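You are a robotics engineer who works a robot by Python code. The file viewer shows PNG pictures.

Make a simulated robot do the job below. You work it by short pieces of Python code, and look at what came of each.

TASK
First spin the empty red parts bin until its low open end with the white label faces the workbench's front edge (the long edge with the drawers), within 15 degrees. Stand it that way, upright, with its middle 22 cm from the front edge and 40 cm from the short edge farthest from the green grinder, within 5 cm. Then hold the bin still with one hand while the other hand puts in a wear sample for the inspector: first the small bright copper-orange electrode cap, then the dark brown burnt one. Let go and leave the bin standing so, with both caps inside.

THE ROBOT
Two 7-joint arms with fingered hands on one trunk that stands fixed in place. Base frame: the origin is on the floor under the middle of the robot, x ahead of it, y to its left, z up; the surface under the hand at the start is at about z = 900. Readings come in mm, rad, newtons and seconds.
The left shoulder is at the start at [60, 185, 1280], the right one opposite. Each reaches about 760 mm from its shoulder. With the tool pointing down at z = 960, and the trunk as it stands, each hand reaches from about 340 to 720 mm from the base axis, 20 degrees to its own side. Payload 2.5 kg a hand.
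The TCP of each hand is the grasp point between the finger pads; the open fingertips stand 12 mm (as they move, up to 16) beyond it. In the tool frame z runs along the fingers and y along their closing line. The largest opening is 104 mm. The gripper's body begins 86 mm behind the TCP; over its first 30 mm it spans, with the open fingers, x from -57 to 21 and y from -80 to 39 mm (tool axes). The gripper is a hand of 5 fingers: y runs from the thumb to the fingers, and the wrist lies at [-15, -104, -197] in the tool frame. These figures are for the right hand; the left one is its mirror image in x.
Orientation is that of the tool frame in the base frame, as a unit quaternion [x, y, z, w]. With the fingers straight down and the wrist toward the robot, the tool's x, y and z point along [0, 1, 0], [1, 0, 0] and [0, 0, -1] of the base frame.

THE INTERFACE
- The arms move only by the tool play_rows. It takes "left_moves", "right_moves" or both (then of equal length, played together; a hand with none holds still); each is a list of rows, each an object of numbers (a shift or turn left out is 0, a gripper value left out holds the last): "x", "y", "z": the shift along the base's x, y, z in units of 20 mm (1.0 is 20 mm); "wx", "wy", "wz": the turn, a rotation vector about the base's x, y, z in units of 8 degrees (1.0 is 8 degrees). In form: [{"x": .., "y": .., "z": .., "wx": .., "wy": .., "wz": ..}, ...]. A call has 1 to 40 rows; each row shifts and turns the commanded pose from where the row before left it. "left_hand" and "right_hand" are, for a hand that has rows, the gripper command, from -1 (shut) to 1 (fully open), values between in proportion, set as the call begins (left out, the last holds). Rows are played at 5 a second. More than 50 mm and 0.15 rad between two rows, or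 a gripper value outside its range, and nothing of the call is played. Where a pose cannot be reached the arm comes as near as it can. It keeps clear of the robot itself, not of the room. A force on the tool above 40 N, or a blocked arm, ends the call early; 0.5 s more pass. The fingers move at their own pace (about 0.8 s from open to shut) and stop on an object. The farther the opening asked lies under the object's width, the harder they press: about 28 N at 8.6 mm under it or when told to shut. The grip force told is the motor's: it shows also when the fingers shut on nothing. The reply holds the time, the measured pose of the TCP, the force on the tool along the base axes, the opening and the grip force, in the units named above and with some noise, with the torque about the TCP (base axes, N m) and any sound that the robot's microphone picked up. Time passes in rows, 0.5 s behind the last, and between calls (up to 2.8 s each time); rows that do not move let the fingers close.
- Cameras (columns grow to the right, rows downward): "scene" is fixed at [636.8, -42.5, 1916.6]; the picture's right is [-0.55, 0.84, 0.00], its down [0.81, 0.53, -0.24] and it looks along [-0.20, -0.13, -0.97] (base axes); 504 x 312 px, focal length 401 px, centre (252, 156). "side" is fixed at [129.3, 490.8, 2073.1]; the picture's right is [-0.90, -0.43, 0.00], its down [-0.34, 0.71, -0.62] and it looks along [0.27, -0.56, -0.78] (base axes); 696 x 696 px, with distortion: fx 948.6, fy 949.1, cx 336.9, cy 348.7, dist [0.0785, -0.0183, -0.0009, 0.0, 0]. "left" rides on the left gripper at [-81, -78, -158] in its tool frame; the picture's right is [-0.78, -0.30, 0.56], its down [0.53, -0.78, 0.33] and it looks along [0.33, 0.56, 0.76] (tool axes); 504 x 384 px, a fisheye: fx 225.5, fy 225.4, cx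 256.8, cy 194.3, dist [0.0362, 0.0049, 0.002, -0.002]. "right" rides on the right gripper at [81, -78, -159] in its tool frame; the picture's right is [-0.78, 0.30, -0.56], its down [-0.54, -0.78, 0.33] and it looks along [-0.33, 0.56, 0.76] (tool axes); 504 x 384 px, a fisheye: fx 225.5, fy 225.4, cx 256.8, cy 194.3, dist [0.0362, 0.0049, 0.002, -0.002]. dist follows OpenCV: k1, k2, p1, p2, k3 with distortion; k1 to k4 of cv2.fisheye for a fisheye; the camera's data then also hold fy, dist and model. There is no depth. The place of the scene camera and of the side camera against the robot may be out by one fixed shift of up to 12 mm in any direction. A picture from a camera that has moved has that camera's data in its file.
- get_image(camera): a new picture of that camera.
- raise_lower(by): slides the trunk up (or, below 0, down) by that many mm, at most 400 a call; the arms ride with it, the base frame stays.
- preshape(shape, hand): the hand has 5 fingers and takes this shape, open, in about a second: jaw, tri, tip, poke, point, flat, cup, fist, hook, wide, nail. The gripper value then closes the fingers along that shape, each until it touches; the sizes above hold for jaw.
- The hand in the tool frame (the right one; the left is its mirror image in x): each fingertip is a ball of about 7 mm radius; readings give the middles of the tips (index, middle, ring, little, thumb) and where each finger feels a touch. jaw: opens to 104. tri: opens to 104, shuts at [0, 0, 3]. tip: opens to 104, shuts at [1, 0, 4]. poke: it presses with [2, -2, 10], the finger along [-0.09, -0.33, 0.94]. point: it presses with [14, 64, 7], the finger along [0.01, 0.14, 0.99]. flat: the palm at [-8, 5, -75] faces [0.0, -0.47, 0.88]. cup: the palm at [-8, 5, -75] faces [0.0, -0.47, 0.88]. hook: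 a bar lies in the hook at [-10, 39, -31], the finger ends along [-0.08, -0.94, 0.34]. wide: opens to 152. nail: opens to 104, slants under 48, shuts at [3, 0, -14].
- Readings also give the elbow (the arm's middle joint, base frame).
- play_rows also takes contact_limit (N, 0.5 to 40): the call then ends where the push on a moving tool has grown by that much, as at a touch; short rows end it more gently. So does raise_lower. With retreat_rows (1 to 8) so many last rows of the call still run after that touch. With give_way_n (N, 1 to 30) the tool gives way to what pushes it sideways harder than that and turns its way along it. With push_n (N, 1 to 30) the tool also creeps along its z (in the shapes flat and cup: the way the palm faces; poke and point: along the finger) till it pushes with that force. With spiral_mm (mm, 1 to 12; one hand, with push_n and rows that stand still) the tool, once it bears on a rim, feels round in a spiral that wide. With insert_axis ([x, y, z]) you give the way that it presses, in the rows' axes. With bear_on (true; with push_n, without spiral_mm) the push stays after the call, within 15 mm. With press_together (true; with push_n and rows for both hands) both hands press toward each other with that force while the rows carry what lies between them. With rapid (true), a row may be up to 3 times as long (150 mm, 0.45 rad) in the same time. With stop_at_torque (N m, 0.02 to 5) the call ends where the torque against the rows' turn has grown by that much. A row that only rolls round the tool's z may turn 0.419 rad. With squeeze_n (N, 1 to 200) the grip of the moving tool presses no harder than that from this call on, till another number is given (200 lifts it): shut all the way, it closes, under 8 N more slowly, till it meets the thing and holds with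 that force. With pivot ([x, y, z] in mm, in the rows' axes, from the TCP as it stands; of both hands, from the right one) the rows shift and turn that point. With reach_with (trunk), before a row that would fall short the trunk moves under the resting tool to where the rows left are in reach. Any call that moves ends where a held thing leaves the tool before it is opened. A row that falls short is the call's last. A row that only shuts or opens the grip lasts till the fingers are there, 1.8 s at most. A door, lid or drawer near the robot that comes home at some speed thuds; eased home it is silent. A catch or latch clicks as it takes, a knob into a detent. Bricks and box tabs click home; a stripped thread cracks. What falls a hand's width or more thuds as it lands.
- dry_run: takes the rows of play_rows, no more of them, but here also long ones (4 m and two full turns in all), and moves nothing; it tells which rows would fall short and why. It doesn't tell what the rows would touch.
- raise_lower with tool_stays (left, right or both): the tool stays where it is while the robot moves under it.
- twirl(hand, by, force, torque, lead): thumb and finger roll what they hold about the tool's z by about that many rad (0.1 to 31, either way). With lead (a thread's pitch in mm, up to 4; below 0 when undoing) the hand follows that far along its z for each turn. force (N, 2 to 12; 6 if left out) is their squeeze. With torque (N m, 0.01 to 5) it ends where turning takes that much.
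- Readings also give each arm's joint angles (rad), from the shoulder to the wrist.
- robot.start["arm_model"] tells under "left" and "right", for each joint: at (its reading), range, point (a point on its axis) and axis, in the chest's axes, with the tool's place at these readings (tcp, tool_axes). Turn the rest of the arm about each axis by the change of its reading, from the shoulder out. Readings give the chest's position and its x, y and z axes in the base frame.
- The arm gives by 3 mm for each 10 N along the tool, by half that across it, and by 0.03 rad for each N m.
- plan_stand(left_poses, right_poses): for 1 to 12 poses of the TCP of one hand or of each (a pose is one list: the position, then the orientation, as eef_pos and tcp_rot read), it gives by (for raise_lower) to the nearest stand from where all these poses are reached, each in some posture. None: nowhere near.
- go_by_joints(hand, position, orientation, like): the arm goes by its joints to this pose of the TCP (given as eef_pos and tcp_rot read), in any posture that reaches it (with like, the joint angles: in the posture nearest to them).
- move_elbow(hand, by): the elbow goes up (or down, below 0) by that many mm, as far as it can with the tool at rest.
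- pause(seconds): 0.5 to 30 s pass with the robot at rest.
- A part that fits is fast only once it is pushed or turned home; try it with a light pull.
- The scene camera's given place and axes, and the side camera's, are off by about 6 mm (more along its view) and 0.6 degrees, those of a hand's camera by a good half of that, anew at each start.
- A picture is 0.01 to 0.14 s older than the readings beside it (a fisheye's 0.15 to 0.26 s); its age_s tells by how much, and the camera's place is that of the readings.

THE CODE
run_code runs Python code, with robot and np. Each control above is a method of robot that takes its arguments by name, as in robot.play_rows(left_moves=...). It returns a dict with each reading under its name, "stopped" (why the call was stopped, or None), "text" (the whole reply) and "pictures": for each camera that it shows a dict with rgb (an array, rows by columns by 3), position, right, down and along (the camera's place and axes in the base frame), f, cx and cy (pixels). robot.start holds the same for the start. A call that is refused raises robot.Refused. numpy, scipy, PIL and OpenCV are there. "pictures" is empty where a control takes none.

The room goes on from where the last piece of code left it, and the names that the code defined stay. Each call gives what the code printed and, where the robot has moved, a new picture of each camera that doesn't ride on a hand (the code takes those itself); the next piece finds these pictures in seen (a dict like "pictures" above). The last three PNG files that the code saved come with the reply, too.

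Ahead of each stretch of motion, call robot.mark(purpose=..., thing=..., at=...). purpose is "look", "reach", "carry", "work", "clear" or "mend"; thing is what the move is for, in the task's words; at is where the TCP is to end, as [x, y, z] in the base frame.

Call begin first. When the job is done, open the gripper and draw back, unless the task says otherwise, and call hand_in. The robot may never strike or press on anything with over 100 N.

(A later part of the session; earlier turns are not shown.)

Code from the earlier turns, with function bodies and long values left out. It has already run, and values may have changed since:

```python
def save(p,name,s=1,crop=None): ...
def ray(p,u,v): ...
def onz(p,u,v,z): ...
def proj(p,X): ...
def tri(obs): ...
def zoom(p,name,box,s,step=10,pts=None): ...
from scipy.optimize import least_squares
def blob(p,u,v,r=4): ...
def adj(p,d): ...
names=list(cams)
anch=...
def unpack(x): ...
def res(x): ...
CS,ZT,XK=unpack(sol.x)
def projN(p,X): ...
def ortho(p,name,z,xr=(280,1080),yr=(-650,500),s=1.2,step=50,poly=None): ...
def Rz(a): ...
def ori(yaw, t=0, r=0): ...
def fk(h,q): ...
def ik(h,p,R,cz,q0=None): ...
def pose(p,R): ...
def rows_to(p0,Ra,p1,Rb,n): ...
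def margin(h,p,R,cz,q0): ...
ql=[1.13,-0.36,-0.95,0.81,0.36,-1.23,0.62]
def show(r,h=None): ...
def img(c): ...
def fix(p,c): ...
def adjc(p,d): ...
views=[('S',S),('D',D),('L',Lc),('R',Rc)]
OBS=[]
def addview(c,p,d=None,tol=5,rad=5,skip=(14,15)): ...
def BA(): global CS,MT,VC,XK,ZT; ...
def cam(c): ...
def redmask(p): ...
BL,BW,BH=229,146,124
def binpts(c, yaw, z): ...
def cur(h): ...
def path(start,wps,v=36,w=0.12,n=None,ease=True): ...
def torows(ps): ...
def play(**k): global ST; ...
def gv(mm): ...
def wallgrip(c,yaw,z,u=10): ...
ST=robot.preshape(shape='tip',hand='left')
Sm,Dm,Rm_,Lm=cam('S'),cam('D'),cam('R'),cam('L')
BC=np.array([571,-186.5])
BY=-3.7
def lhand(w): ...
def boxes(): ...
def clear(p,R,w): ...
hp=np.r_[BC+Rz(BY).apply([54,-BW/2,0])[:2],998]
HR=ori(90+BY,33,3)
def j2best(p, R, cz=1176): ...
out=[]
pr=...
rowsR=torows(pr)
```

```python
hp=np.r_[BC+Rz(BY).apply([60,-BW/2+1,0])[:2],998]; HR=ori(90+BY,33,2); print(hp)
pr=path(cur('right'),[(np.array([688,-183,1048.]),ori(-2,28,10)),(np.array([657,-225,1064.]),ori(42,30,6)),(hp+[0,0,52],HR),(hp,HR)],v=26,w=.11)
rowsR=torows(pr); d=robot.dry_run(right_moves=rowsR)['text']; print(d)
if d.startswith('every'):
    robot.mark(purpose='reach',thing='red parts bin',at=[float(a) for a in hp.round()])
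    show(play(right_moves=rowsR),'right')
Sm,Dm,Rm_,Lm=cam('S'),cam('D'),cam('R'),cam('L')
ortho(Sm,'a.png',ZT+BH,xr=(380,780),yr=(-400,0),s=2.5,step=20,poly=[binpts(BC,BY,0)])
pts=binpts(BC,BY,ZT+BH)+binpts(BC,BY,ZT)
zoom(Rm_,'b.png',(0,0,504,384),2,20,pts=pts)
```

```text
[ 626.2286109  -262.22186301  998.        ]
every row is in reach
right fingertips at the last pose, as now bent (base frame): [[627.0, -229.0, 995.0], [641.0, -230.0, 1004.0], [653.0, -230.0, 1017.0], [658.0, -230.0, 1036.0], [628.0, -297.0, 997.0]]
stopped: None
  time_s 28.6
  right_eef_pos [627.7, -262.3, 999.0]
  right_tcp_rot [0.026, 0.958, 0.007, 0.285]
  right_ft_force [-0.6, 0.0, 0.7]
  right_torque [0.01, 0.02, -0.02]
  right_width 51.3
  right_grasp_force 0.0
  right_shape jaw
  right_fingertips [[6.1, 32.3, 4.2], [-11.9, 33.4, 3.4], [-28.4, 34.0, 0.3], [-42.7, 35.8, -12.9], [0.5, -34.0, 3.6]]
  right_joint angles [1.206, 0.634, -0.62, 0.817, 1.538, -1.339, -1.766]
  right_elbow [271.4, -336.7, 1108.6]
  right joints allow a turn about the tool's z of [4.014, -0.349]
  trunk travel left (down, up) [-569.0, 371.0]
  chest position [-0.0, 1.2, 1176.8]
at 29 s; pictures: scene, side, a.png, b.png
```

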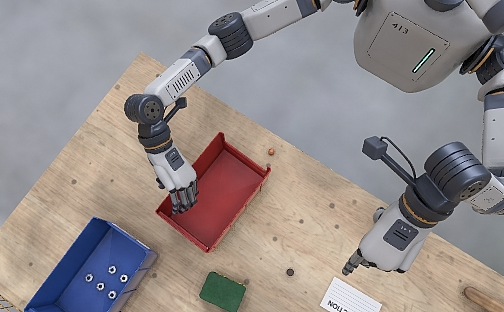

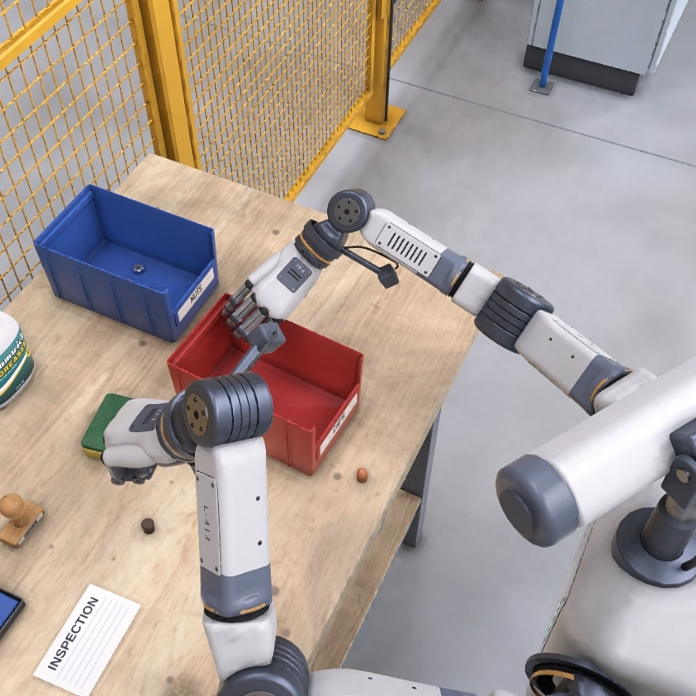

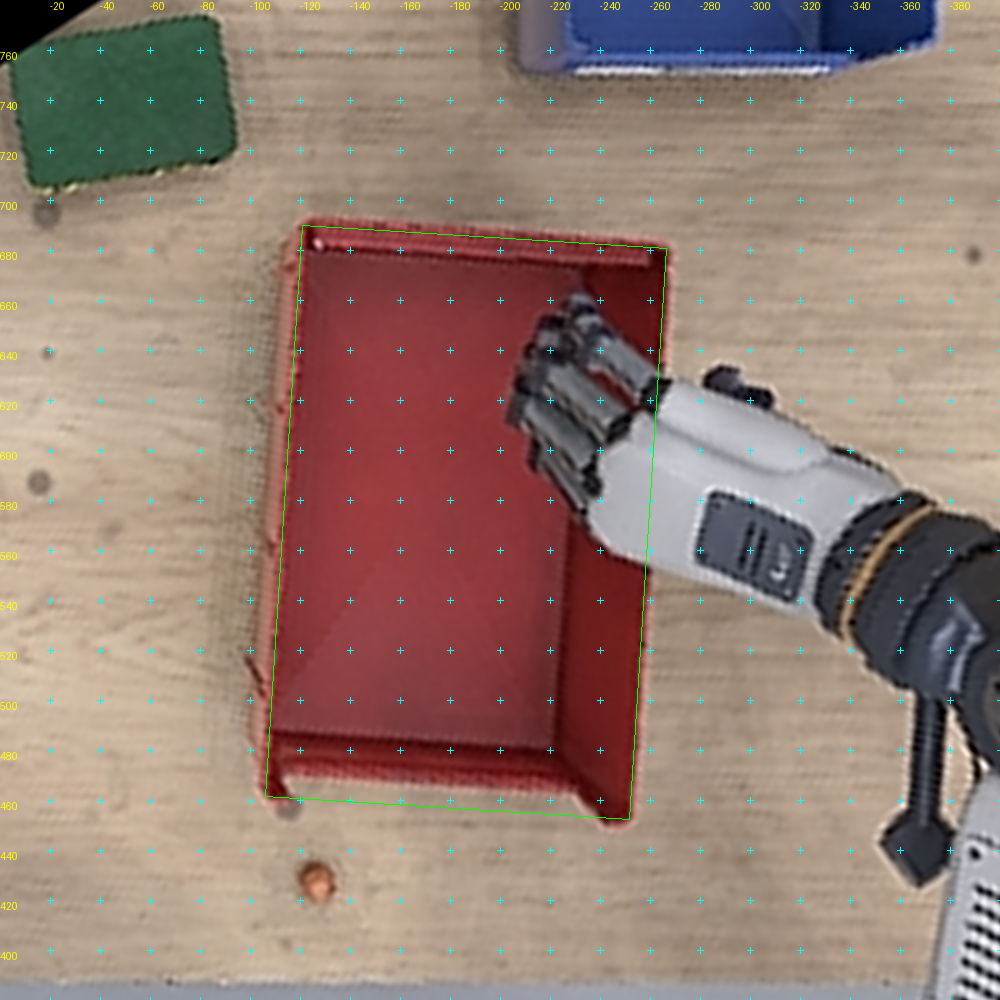

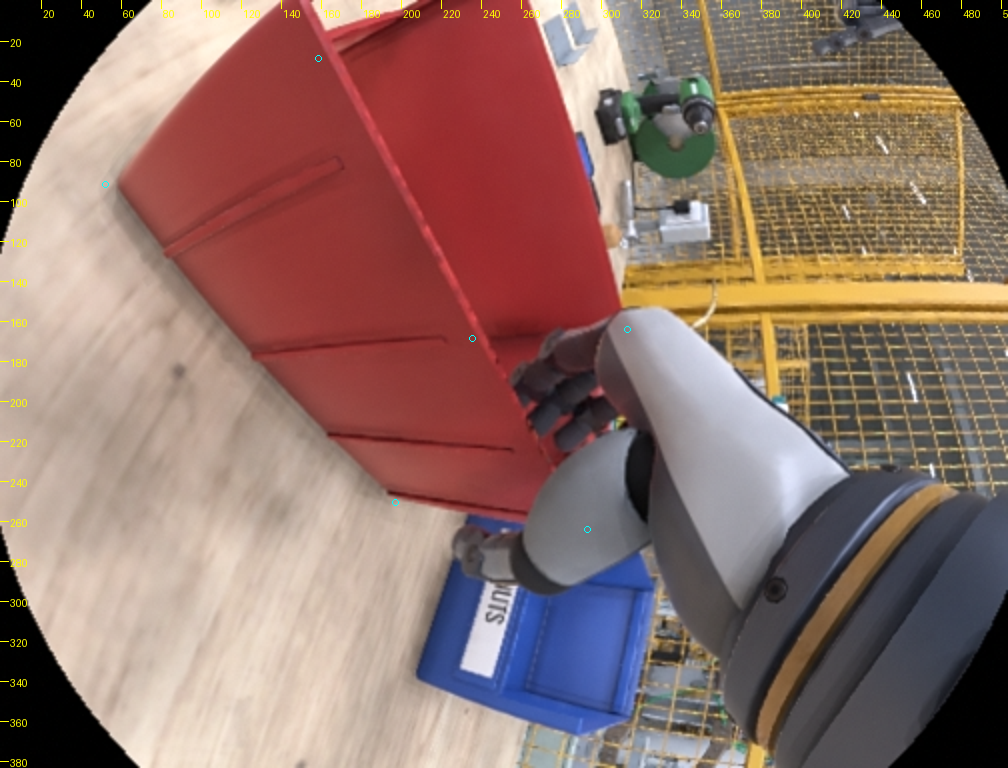

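```python
robot.mark(purpose='work',thing='red parts bin',at=[float(a) for a in hp.round()])
show(play(right_moves=[{}]*4,right_hand=-1,squeeze_n=16),'right')
OC=np.array([398.4,-138.3]); RO=ori(-38,-11,3); RP=ori(-40,-6,0)
pre=np.r_[OC+[-8,4],965]
pl=path(cur('left'),[(np.array([420,-40,1090.]),ori(-25,-7,2)),(pre,RO)],v=40)
pl2=path((pre,RO),[(np.r_[OC,915],RO)],v=30)+path((np.r_[OC,915],RO),[(np.array([400,-150,985.]),RO),(np.array([445,-183,1005.]),ori(-39,-8,0)),(np.array([505,-191,985.]),RP),(np.array([529,-193,940.]),RP),(np.array([530,-193,922.]),RP)],v=25)[1:]
print(len(pl),len(pl2),robot.dry_run(left_moves=torows(pl)+torows(pl2))['text'])
for p,Rr in pl+pl2: print(p.round(),clear(p,Rr,30))
Sm=cam('S'); ortho(Sm,'a.png',ZT+BH,xr=(380,780),yr=(-400,0),s=2,step=20,poly=[binpts(BC,BY,0)])
```

```text
stopped: None
  time_s 31.7
  right_eef_pos [627.9, -262.5, 1001.3]
  right_tcp_rot [0.026, 0.958, 0.007, 0.285]
  right_ft_force [1.0, -1.1, 2.0]
  right_mean force [0.06, -0.02, 0.04]
  right_torque [0.03, -0.08, -0.09]
  right_width 0.0
  right_grasp_force 16.0
  right_shape jaw
  right_fingertips [[11.7, 1.8, 4.1], [-9.4, 4.3, 1.8], [-27.3, 3.0, 0.8], [-41.9, 1.0, -12.5], [2.4, -9.8, 3.7]]
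Traceback (most recent call last):
  File "code24", line 3, in <module>
    show(play(right_moves=[{}]*4,right_hand=-1,squeeze_n=16),'right')
    ~~~~^^^^^^^^^^^^^^^^^^^^^^^^^^^^^^^^^^^^^^^^^^^^^^^^^^^^^^^^^^^^^
  File "code10", line 6, in show
    if h is None or k.startswith(h) or not k.startswith(('left','right')): print(' ',k,np.round(r[k],3).tolist() if not isinstance(r[k],(str,dict,type(None))) else r[k])
                                                                                       ~~~~~~~~^^^^^^^^
ValueError: setting an array element with a sequence. The requested array has an inhomogeneous shape after 1 dimensions. The detected shape was (5,) + inhomogeneous part.
at 32 s; pictures: scene, side
```

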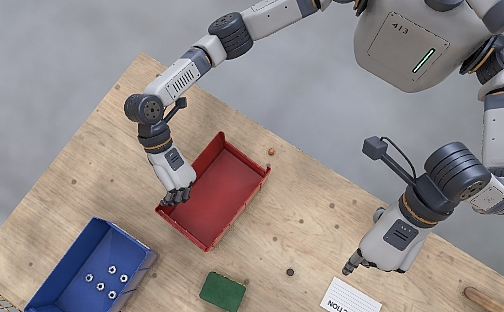

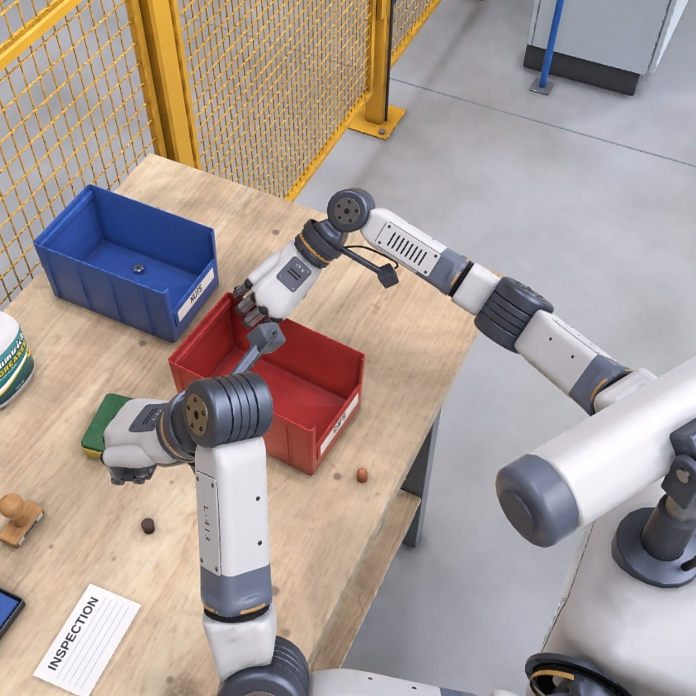

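```python
def show(r,h=None):
    print('stopped:',r['stopped'])
    for l in r['text'].split('\n'):
        if l.startswith(('chest axes','trunk')): continue
        if h is None or l.startswith(h) or not l.startswith(('left','right')): print(' ',l)
print(ST['right_touch'])
OC=np.array([398.4,-138.3]); RO=ori(-38,-11,3); RP=ori(-40,-6,0)
pre=np.r_[OC+[-8,4],965]
pl=path(cur('left'),[(np.array([420,-40,1090.]),ori(-25,-7,2)),(pre,RO)],v=38)
pl2=path((pre,RO),[(np.r_[OC,915],RO)],v=30)+path((np.r_[OC,915],RO),[(np.array([400,-150,985.]),RO),(np.array([445,-183,1005.]),ori(-39,-8,0)),(np.array([505,-191,985.]),RP),(np.array([529,-193,940.]),RP),(np.array([530,-193,922.]),RP)],v=25)[1:]
print(len(pl),len(pl2),robot.dry_run(left_moves=torows(pl)+torows(pl2))['text'])
for p,Rr in pl+pl2: print(p.round(),clear(p,Rr,30))
Sm=cam('S'); ortho(Sm,'a.png',ZT+BH,xr=(380,780),yr=(-400,0),s=2,step=20,poly=[binpts(BC,BY,0)])
```

```text
[[11.7, -1.0, 3.7], [-9.9, -1.6, 1.6], [-26.7, -3.2, 0.0], None, [2.3, -5.0, 2.4]]
14 20 every row is in reach
left fingertips at the last pose, as now bent (base frame): [[574.0, -232.0, 920.0], [530.0, -188.0, 970.0], [537.0, -175.0, 979.0], [543.0, -166.0, 986.0], [484.0, -155.0, 920.0]]
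[ 520.  110. 1209.] (np.float64(273.0), 'left', 14)
[ 514.  102. 1205.] (np.float64(264.4), 'left', 14)
[ 500.   84. 1194.] (np.float64(243.3), 'left', 0)
[ 480.   60. 1177.] (np.float64(211.7), 'left', 0)
[ 463.   36. 1159.] (np.float64(179.9), 'left', 0)
[ 447.   12. 1140.] (np.float64(147.9), 'left', 0)
[ 434.  -11. 1119.] (np.float64(116.3), 'left', 0)
[ 423.  -33. 1097.] (np.float64(86.1), 'left', 0)
[ 414.  -54. 1075.] (np.float64(58.2), 'left', 0)
[ 406.  -75. 1050.] (np.float64(37.0), 'left', 0)
[ 399.  -96. 1023.] (np.float64(30.7), 'postL', 1)
[ 394. -115.  995.] (np.float64(31.7), 'postL', 9)
[ 391. -129.  974.] (np.float64(27.0), 'postL', 12)
[ 390. -134.  965.] (np.float64(26.4), 'postL', 12)
[ 390. -134.  965.] (np.float64(26.4), 'postL', 12)
[ 391. -135.  960.] (np.float64(25.5), 'postL', 12)
[ 393. -136.  948.] (np.float64(23.6), 'postL', 12)
[ 396. -137.  932.] (np.float64(20.9), 'postL', 12)
[ 398. -138.  920.] (np.float64(17.7), 'low', 12)
[ 398. -138.  915.] (np.float64(15.6), 'low', 12)
[ 398. -138.  924.] (np.float64(18.2), 'postL', 12)
[ 399. -140.  943.] (np.float64(18.2), 'postL', 12)
[ 399. -143.  966.] (np.float64(18.2), 'postL', 12)
[ 400. -149.  982.] (np.float64(23.4), 'postL', 12)
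[ 406. -158.  993.] (np.float64(28.0), 'low', 0)
[ 425. -173. 1002.] (np.float64(22.0), 'low', 0)
[ 446. -183. 1005.] (np.float64(21.9), 'postR', 2)
[ 468. -187. 1002.] (np.float64(21.0), 'low', 14)
[ 490. -190.  994.] (np.float64(17.5), 'low', 14)
[ 507. -191.  983.] (np.float64(16.8), 'right', 2)
[ 520. -192.  966.] (np.float64(16.4), 'right', 3)
[ 528. -193.  944.] (np.float64(16.3), 'right', 3)
[ 530. -193.  929.] (np.float64(16.4), 'right', 3)
[ 530. -193.  922.] (np.float64(15.9), 'left', 21)
at 32 s; pictures: scene, side, a.png
```

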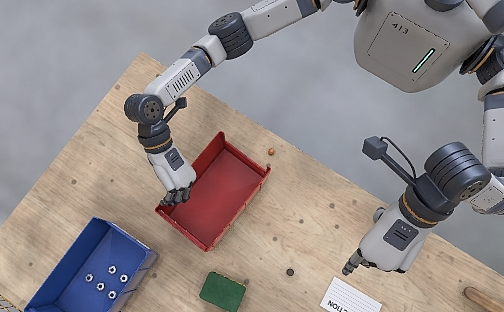

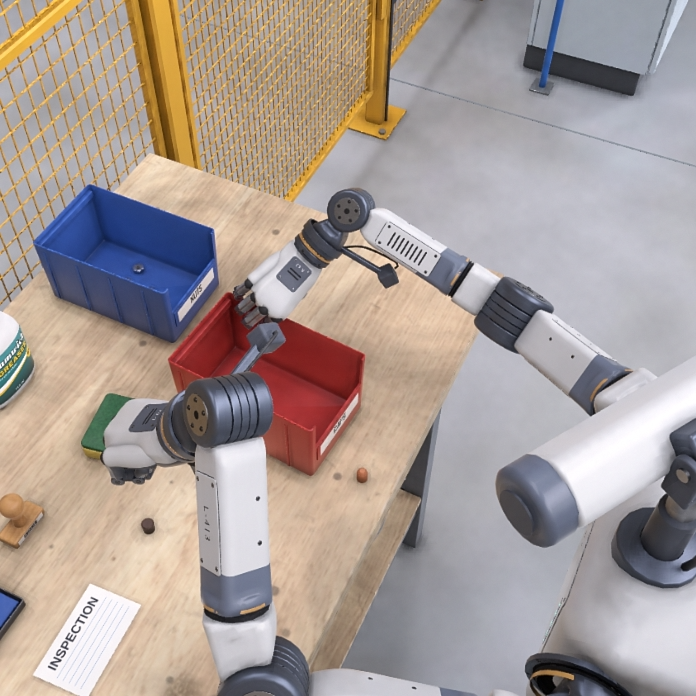

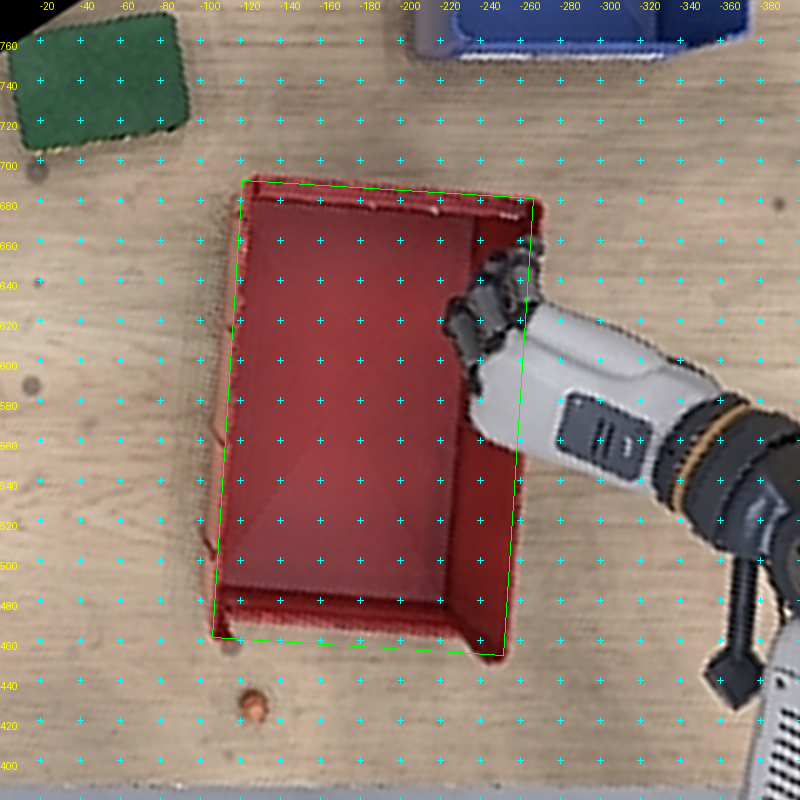

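```python
BC=np.array([570.5,-189]); BY=-4
robot.mark(purpose='reach',thing='copper-orange electrode cap',at=[398,-138,915])
show(play(left_moves=torows(pl),left_hand=gv(38)))
Lraw=img('left'); Lm=adjc(Lraw,MT['L'])
def tips(h):
    p,Rr=cur(h); return Rr.apply(np.array(ST[h+'_fingertips']))+p
T=tips('left'); print(T.round(1))
zoom(Lm,'a.png',(0,0,504,384),2,20,pts=[(*k,ZT) for k in XK])
u,v=proj(Lm,[*OC,911]); zoom(Lm,'b.png',(int(u)-50,int(v)-70,int(u)+100,int(v)+50),8,pts=[[*OC,ZT],[*OC,ZT+10],[*OC,ZT+20],T[0],T[4]])
```

```text
stopped: None
  time_s: 34.7
  left_eef_pos: [390.6, -135.3, 964.6]
  left_tcp_rot: [0.895, 0.434, 0.098, -0.02]
  left_ft_force: [0.1, -0.1, 0.3]
  left_torque: [0.0, -0.03, 0.0]
  left_width: 38.4
  left_grasp_force: 0.1
  left_shape: tip
  left_fingertips: [[0.0, 26.8, 4.4], [9.2, -4.8, -47.0], [24.7, -7.6, -55.4], [35.8, -7.8, -61.9], [0.4, -26.6, 3.2]]
  left_joint angles: [1.497, 0.035, -1.552, 1.847, 0.799, -1.47, 1.101]
  left_elbow: [329.7, 174.5, 1150.1]
  right_eef_pos: [627.5, -262.8, 998.3]
  right_tcp_rot: [0.028, 0.959, 0.007, 0.283]
  right_ft_force: [-0.2, -0.2, 0.0]
  right_torque: [-0.01, 0.0, 0.03]
  right_width: 0.0
  right_grasp_force: 15.9
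  right_shape: jaw
  right_fingertips: [[6.0, 2.5, 4.1], [-10.9, 4.4, 3.0], [-27.8, 3.0, 0.5], [-41.9, 1.0, -12.5], [-0.3, -8.5, 3.0]]
  right_touch: [[6.2, -1.5, 4.4], [-10.2, -2.1, 3.6], [-28.3, -2.7, 0.2], -, [-0.5, -4.1, 3.7]]
  right_joint angles: [1.239, 0.651, -0.672, 0.82, 1.578, -1.333, -1.751]
  right_elbow: [274.8, -341.4, 1107.2]
  left joints allow a turn about the tool's z of: [2.094, -1.047]
  chest position: [0.0, -1.2, 1167.5]
[[ 412.2 -151.4  961.6]
 [ 385.  -130.9 1012.2]
 [ 390.8 -118.2 1023.3]
 [ 396.3 -110.2 1031.8]
 [ 370.6 -118.1  960.2]]
at 35 s; pictures: scene, side, a.png, b.png
```

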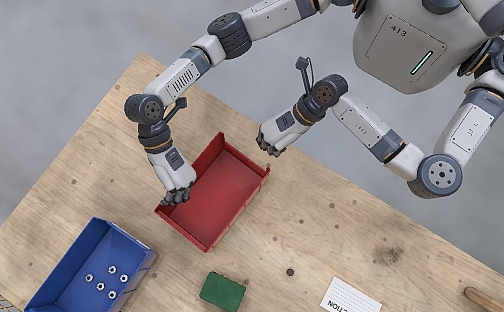

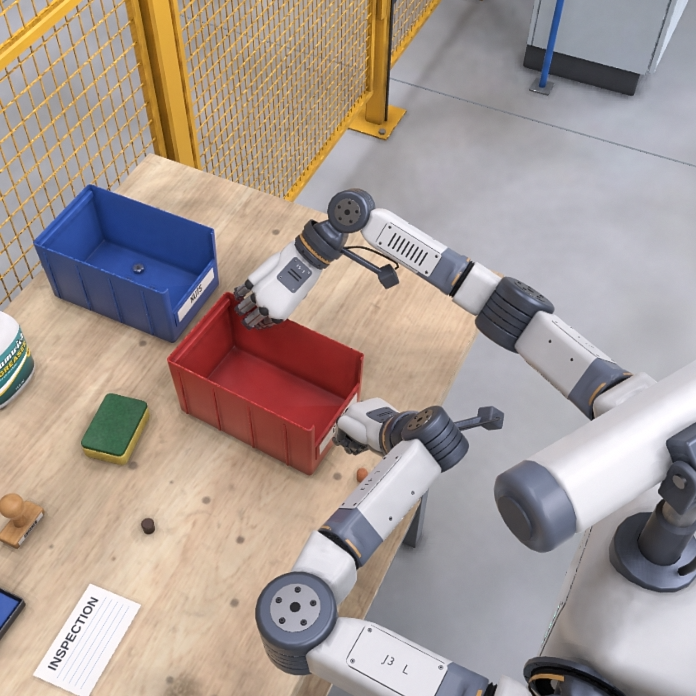

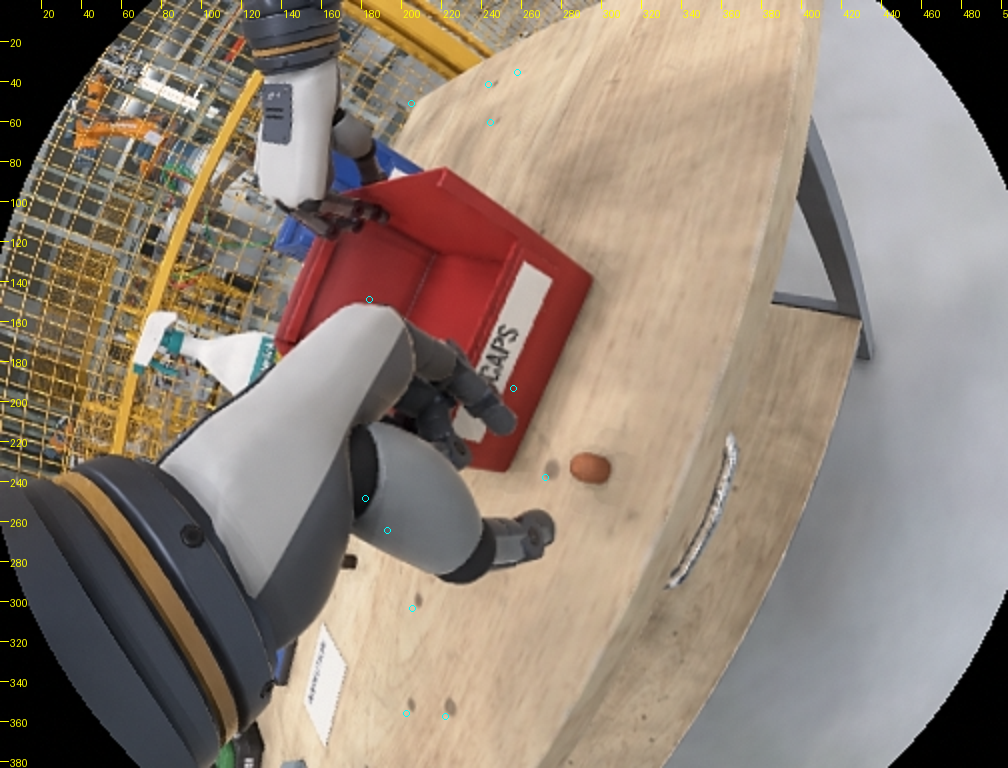

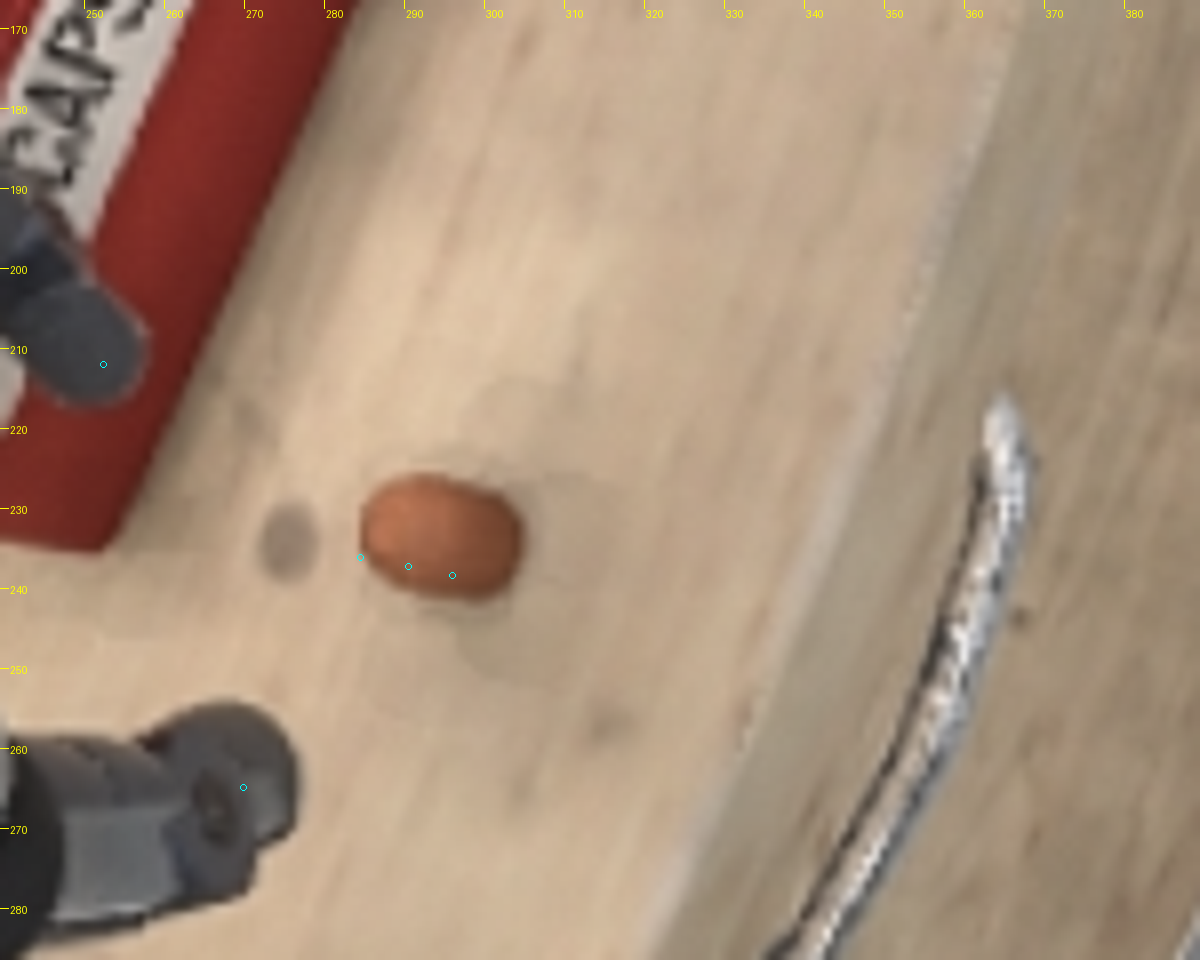

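```python
ST=robot.pause(seconds=0.5); print(ST['left_eef_pos'],ST['left_tcp_rot'],ST['chest position'])
Lraw=img('left'); Lm=adjc(Lraw,MT['L']); T=tips('left')
zoom(Lm,'a.png',(160,0,360,384),4,20,pts=[(*k,ZT) for k in XK])
zoom(Lm,'b.png',(230,185,330,285),10,pts=[[*OC,ZT],[*OC,ZT+10],[*OC,ZT+20],T[0],T[4],[*XK[0],ZT]])
```

```text
[390.7, -135.1, 965.0] [0.895, 0.435, 0.098, -0.02] [0.0, -1.1, 1167.4]
at 35 s; pictures: scene, side, a.png, b.png
```

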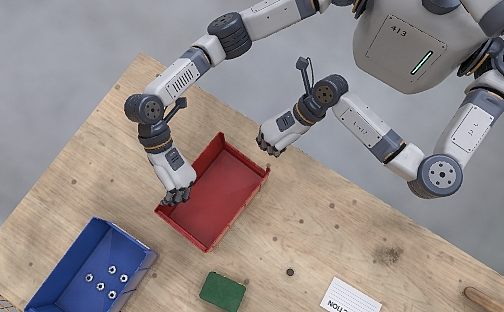

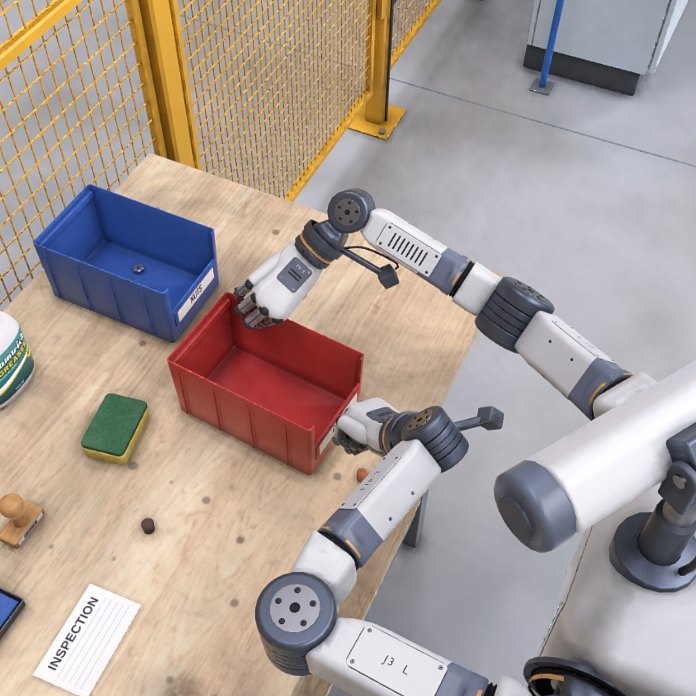

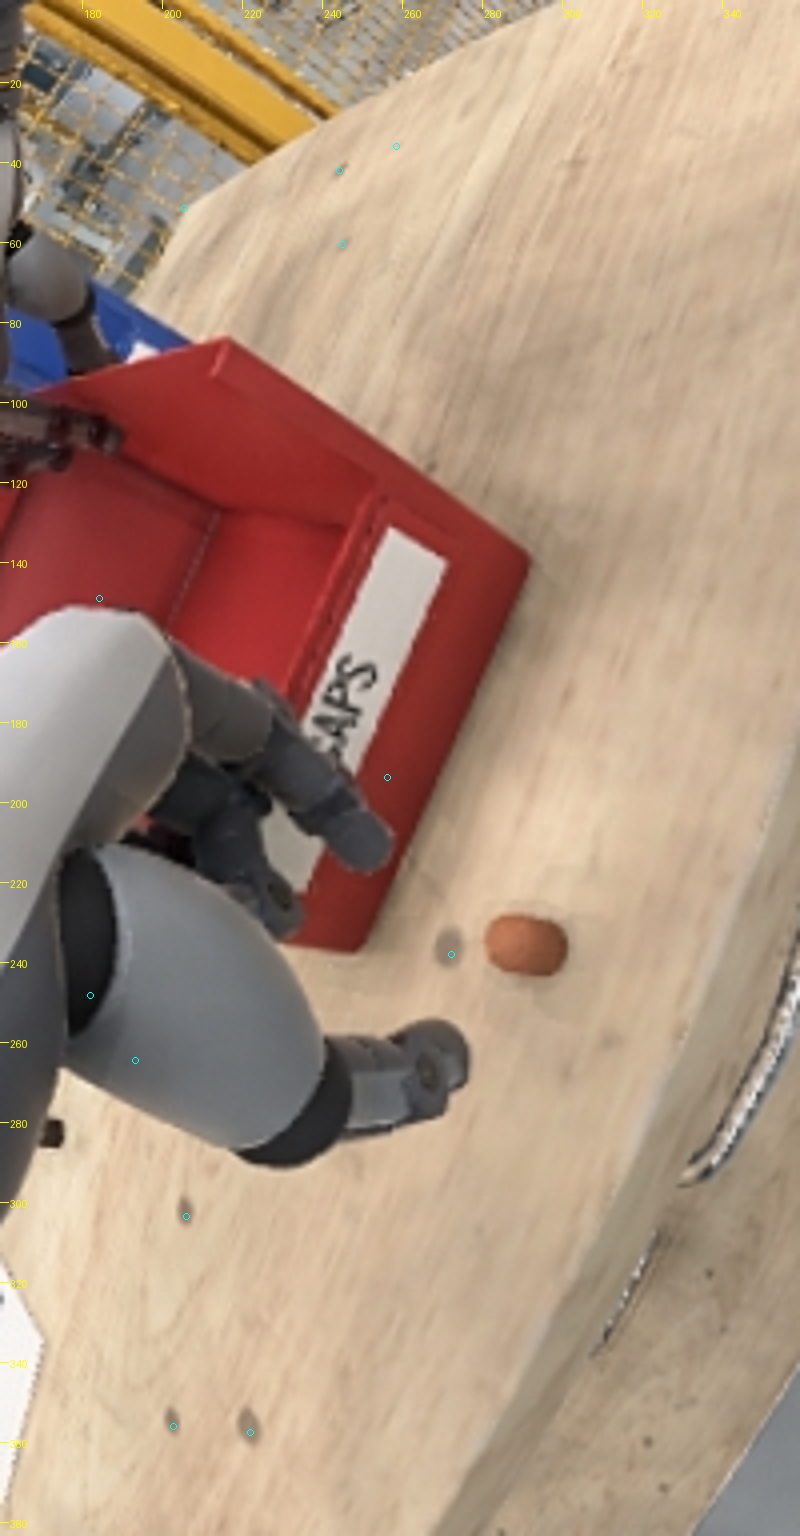

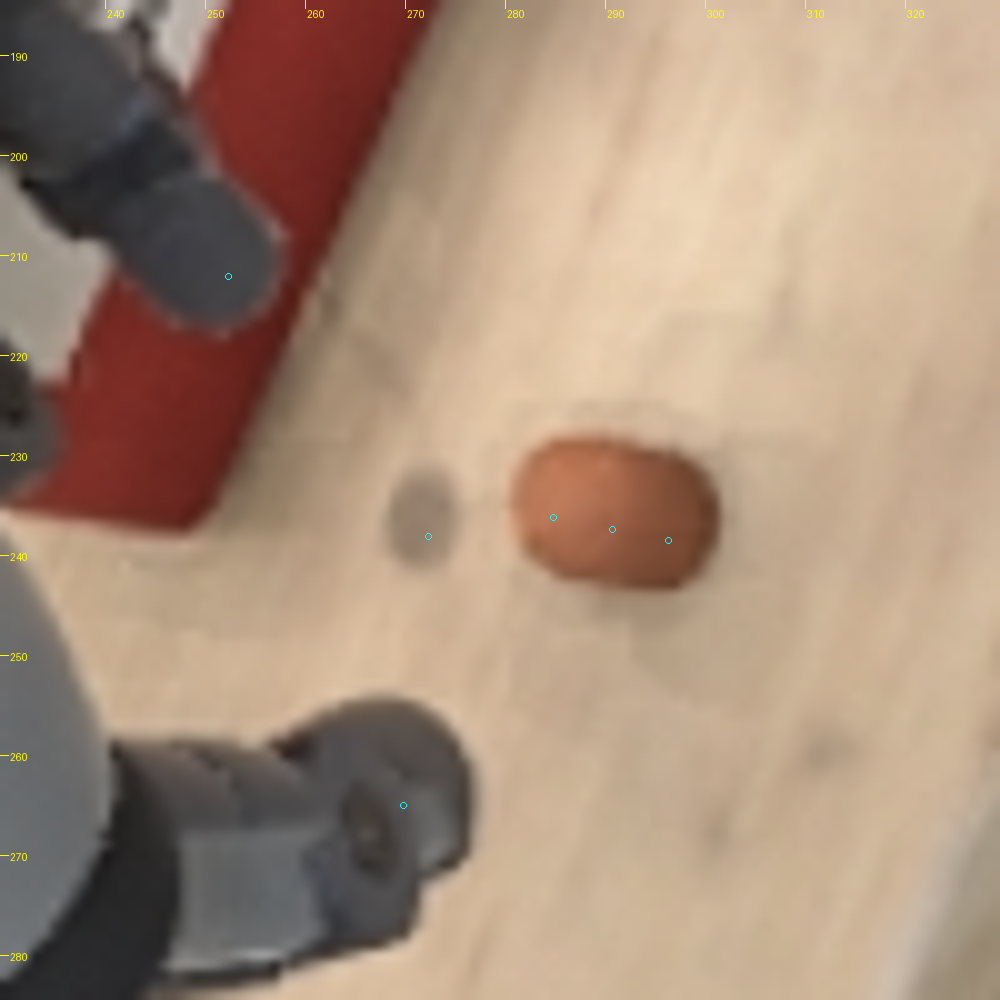

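```python
vi=len(views); views.append(('L',Lraw))
for j,uv in((0,(271.6,236.2)),(3,(205.7,301.8)),(7,(202.2,354)),(6,(221.4,355.6))):
    b=blob(Lraw,*uv,7); print(j,b); OBS.append((vi,j,np.array(b)))
TIPOBS=[(vi,T[0],(250.6,210.7)),(vi,T[4],(268.2,262.8))]
def BA():
    global CS,ZT,XK,MT,VC
    nv=len(views); nk=len(XK)
    def un(x):
        mt={c:x[6*i:6*i+6] for i,c in enumerate(names)}; e=x[28:28+6*nv].reshape(nv,6); vc=[]
        for i,(c,p) in enumerate(views):
            vc.append(adj(p,mt[c]+np.r_[x[24:27],0,0,0]) if c in'SD' else adjc(p,mt[c]+e[i]))
        return mt,vc,x[27],x[28+6*nv:].reshape(nk,2),e
    def rs(x):
        mt,vc,z,X,e=un(x); r=[]
        for vi,j,uv in OBS: r+=list((proj(vc[vi],[*X[j],z])-uv)/0.4)
        for vi,Xa,uv in TIPOBS: r+=list((proj(vc[vi],Xa)-uv)/0.7)
        for c,Xa,uv in anch: r+=list((proj(vc[names.index(c)],Xa)-uv)/2.0)
        for c in names:
            s=(4,0.007) if c in 'SD' else (2.2,0.004); r+=list(mt[c][:3]/s[0])+list(mt[c][3:]/s[1])
        r+=list(x[24:27]/6)+list((e/np.array([.6]*3+[.0015]*3)).ravel())
        return np.array(r)
    s=least_squares(rs,np.r_[np.zeros(27),ZT,np.zeros(6*nv),XK.ravel()],loss='soft_l1',x_scale='jac',max_nfev=40)
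    MT,VC,ZT,XK,e=un(s.x); CS={c:VC[i] for i,c in enumerate(names)}
    print('ZT',round(ZT,1),'cost',round(s.cost,1),'L',MT['L'].round(4),'R',MT['R'].round(4))
    print('tips',[np.round(proj(VC[vi],Xa)-uv,1) for vi,Xa,uv in TIPOBS])
BA()
print('orange',tri([(CS['S'],270.8,151.2),(CS['D'],361.8,474.6),(CS['R'],104.8,225),(CS['L'],467.3,255.1),(VC[5],135.2,68.2),(VC[vi],291,235.7)]))
print('brown',tri([(CS['S'],289.7,271.7),(CS['D'],148,525.5),(CS['R'],98.7,120.4),(CS['L'],348.4,217.4),(VC[5],247.5,67.8)]))
print(XK[[14,15]])
```

```text
0 (np.float64(271.02), np.float64(236.17))
3 (np.float64(205.86), np.float64(302.31))
7 (np.float64(202.58), np.float64(354.78))
6 (np.float64(221.73), np.float64(356.05))
ZT 902.0 cost 22.5 L [ 3.2064e+00  9.9360e-01 -4.1140e-01 -4.0000e-04 -3.0000e-03 -1.1000e-03] R [ 3.5660e+00  7.8660e-01 -1.2782e+00 -1.1000e-03  1.8000e-03 -5.2000e-03]
tips [array([ 0.3, -0.1]), array([-0.2,  0.2])]
orange (array([ 398. , -138.9,  910.7]), [0.3, 0.6, 1.0, 0.0, 0.6, 0.5])
brown (array([624.8,  58.3, 911.2]), [0.9, 0.9, 0.2, 1.5, 0.7])
[[ 351.09110141 -594.69890371]
 [1041.6085714  -594.62151199]]
at 35 s; pictures: none, as the robot has not moved
```

```python
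OC=np.array([398.0,-138.9]); p0,Rc0=cur('left')
tg=np.r_[OC,ZT+9.0]-Rc0.apply([0.2,0,3.8]); print(tg)
ps=path((p0,Rc0),[(tg+[0,0,22],Rc0),(tg,Rc0)],v=12)
show(play(left_moves=torows(ps)+[{}],contact_limit=4),'left')
Lraw=img('left'); Lm=adjc(Lraw,MT['L']); T=tips('left'); print(T[[0,4]].round(1),T[[0,4]].mean(0).round(1))
zoom(Lm,'b.png',(210,185,310,285),10,pts=[[*OC,ZT],[*OC,ZT+9],[*OC,ZT+20],T[0],T[4],T[[0,4]].mean(0)])
```

```text
[ 397.27918789 -139.51481784  914.69475863]
stopped: None
  time_s: 37.8
  left_eef_pos: [397.5, -139.3, 913.4]
  left_tcp_rot: [0.895, 0.435, 0.098, -0.02]
  left_ft_force: [-0.5, 0.9, 0.3]
  left_torque: [-0.01, -0.02, 0.0]
  left_width: 38.4
  left_grasp_force: 0.0
  left_shape: tip
  left_fingertips: [[0.0, 26.8, 4.4], [9.2, -4.8, -47.0], [24.7, -7.6, -55.4], [35.8, -7.8, -61.9], [0.4, -26.6, 3.2]]
  left_touch: [-, -, -, -, [-3.1, -30.8, 11.7]]
  left_joint angles: [1.396, 0.028, -1.646, 1.791, 0.674, -1.389, 1.122]
  left_elbow: [326.3, 174.1, 1118.7]
  left joints allow a turn about the tool's z of: [2.094, -1.047]
  chest position: [0.0, -1.1, 1167.5]
[[ 419.2 -155.4  910.4]
 [ 377.4 -122.1  909. ]] [ 398.3 -138.7  909.7]
at 38 s; pictures: scene, side, b.png
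```

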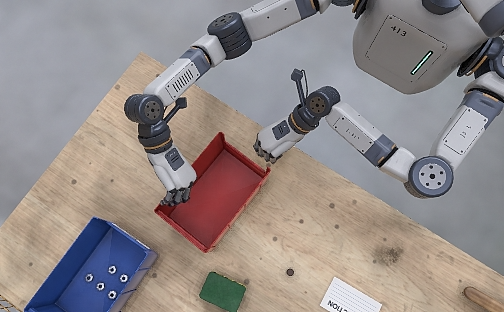

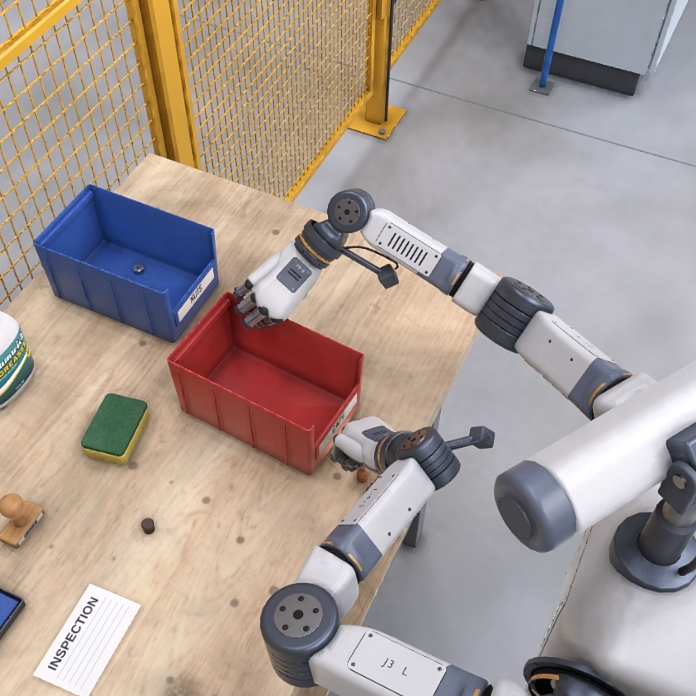

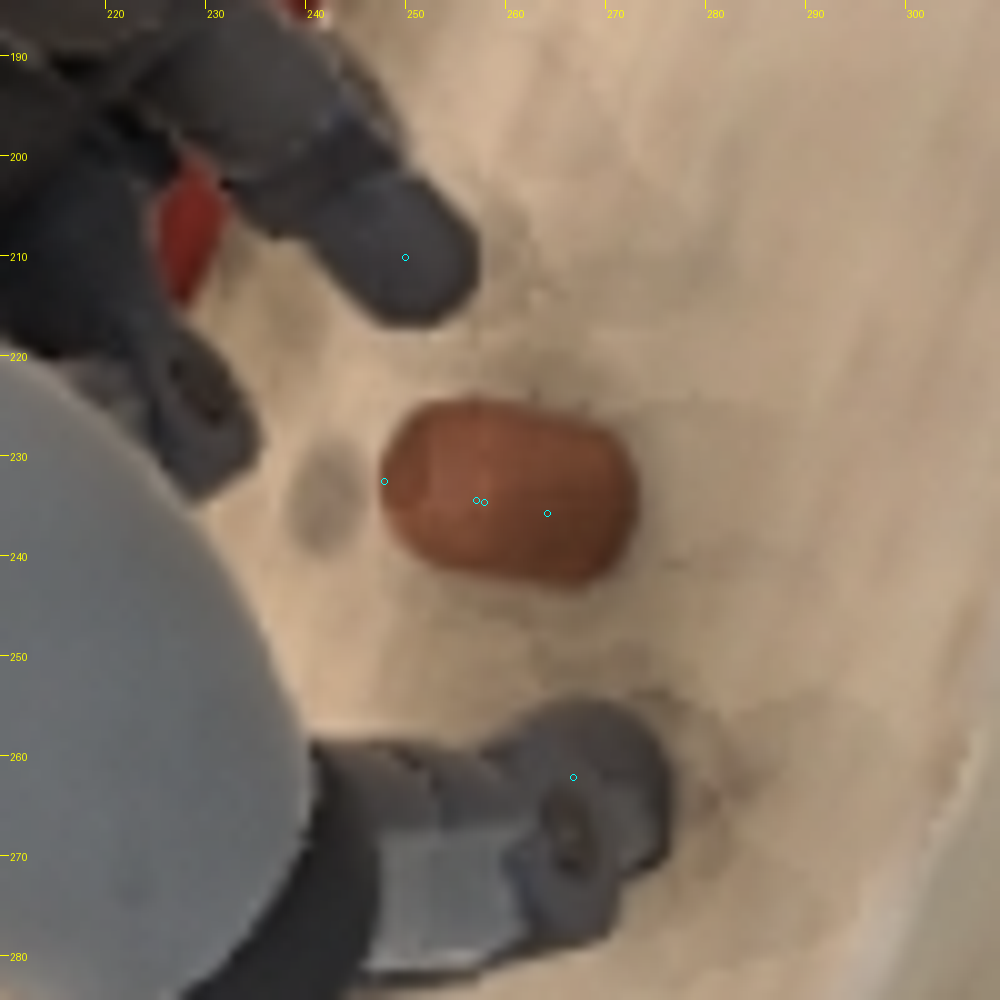

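```python
ZT=900.5
show(play(left_moves=[dict(z=0.04),{},{},{}],left_hand=-1,squeeze_n=9))
Lraw=img('left'); Lm=adjc(Lraw,MT['L']); T=tips('left'); print(T[[0,4]].round(1),T[[0,4]].mean(0).round(1))
zoom(Lm,'b.png',(210,185,310,285),8,pts=[T[0],T[4]])
```

```text
stopped: None
  time_s: 40.5
  left_eef_pos: [397.1, -138.6, 915.1]
  left_tcp_rot: [0.895, 0.435, 0.098, -0.02]
  left_ft_force: [-0.1, -0.6, 0.3]
  left_mean force: [-0.15, -0.23, 0.21]
  left_torque: [-0.01, -0.04, 0.0]
  left_width: 11.6
  left_grasp_force: 9.3
  left_shape: tip
  left_fingertips: [[-1.4, 12.4, 4.1], [8.2, -3.8, -57.0], [24.1, -6.1, -64.3], [36.2, -7.0, -70.5], [0.2, -12.3, 2.9]]
  left_touch: [[-0.8, 9.3, 4.0], -, -, -, [-0.7, -5.2, 2.8]]
  left_joint angles: [1.398, 0.028, -1.644, 1.791, 0.675, -1.389, 1.122]
  left_elbow: [326.3, 174.1, 1118.7]
  right_eef_pos: [627.6, -262.7, 998.6]
  right_tcp_rot: [0.026, 0.959, 0.007, 0.284]
  right_ft_force: [0.9, -0.3, 0.5]
  right_mean force: [0.98, -0.16, 1.21]
  right_torque: [-0.03, 0.02, 0.01]
  right_width: 0.0
  right_grasp_force: 15.9
  right_shape: jaw
  right_fingertips: [[6.0, 2.5, 4.1], [-11.6, 4.3, 1.8], [-27.8, 3.0, 0.5], [-41.9, 1.0, -12.5], [-0.1, -8.5, 3.3]]
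  right_touch: [[5.4, -0.5, 3.3], [-10.1, -2.5, 2.4], [-28.2, -1.9, 0.1], -, [0.7, -5.1, 2.4]]
  right_joint angles: [1.239, 0.651, -0.67, 0.82, 1.578, -1.333, -1.751]
  right_elbow: [275.0, -337.9, 1109.9]
  left joints allow a turn about the tool's z of: [2.094, -1.047]
  chest position: [0.0, -1.1, 1167.4]
[[ 406.6 -146.9  911.4]
 [ 388.1 -130.5  911.7]] [ 397.3 -138.7  911.6]
at 41 s; pictures: scene, side, b.png
```

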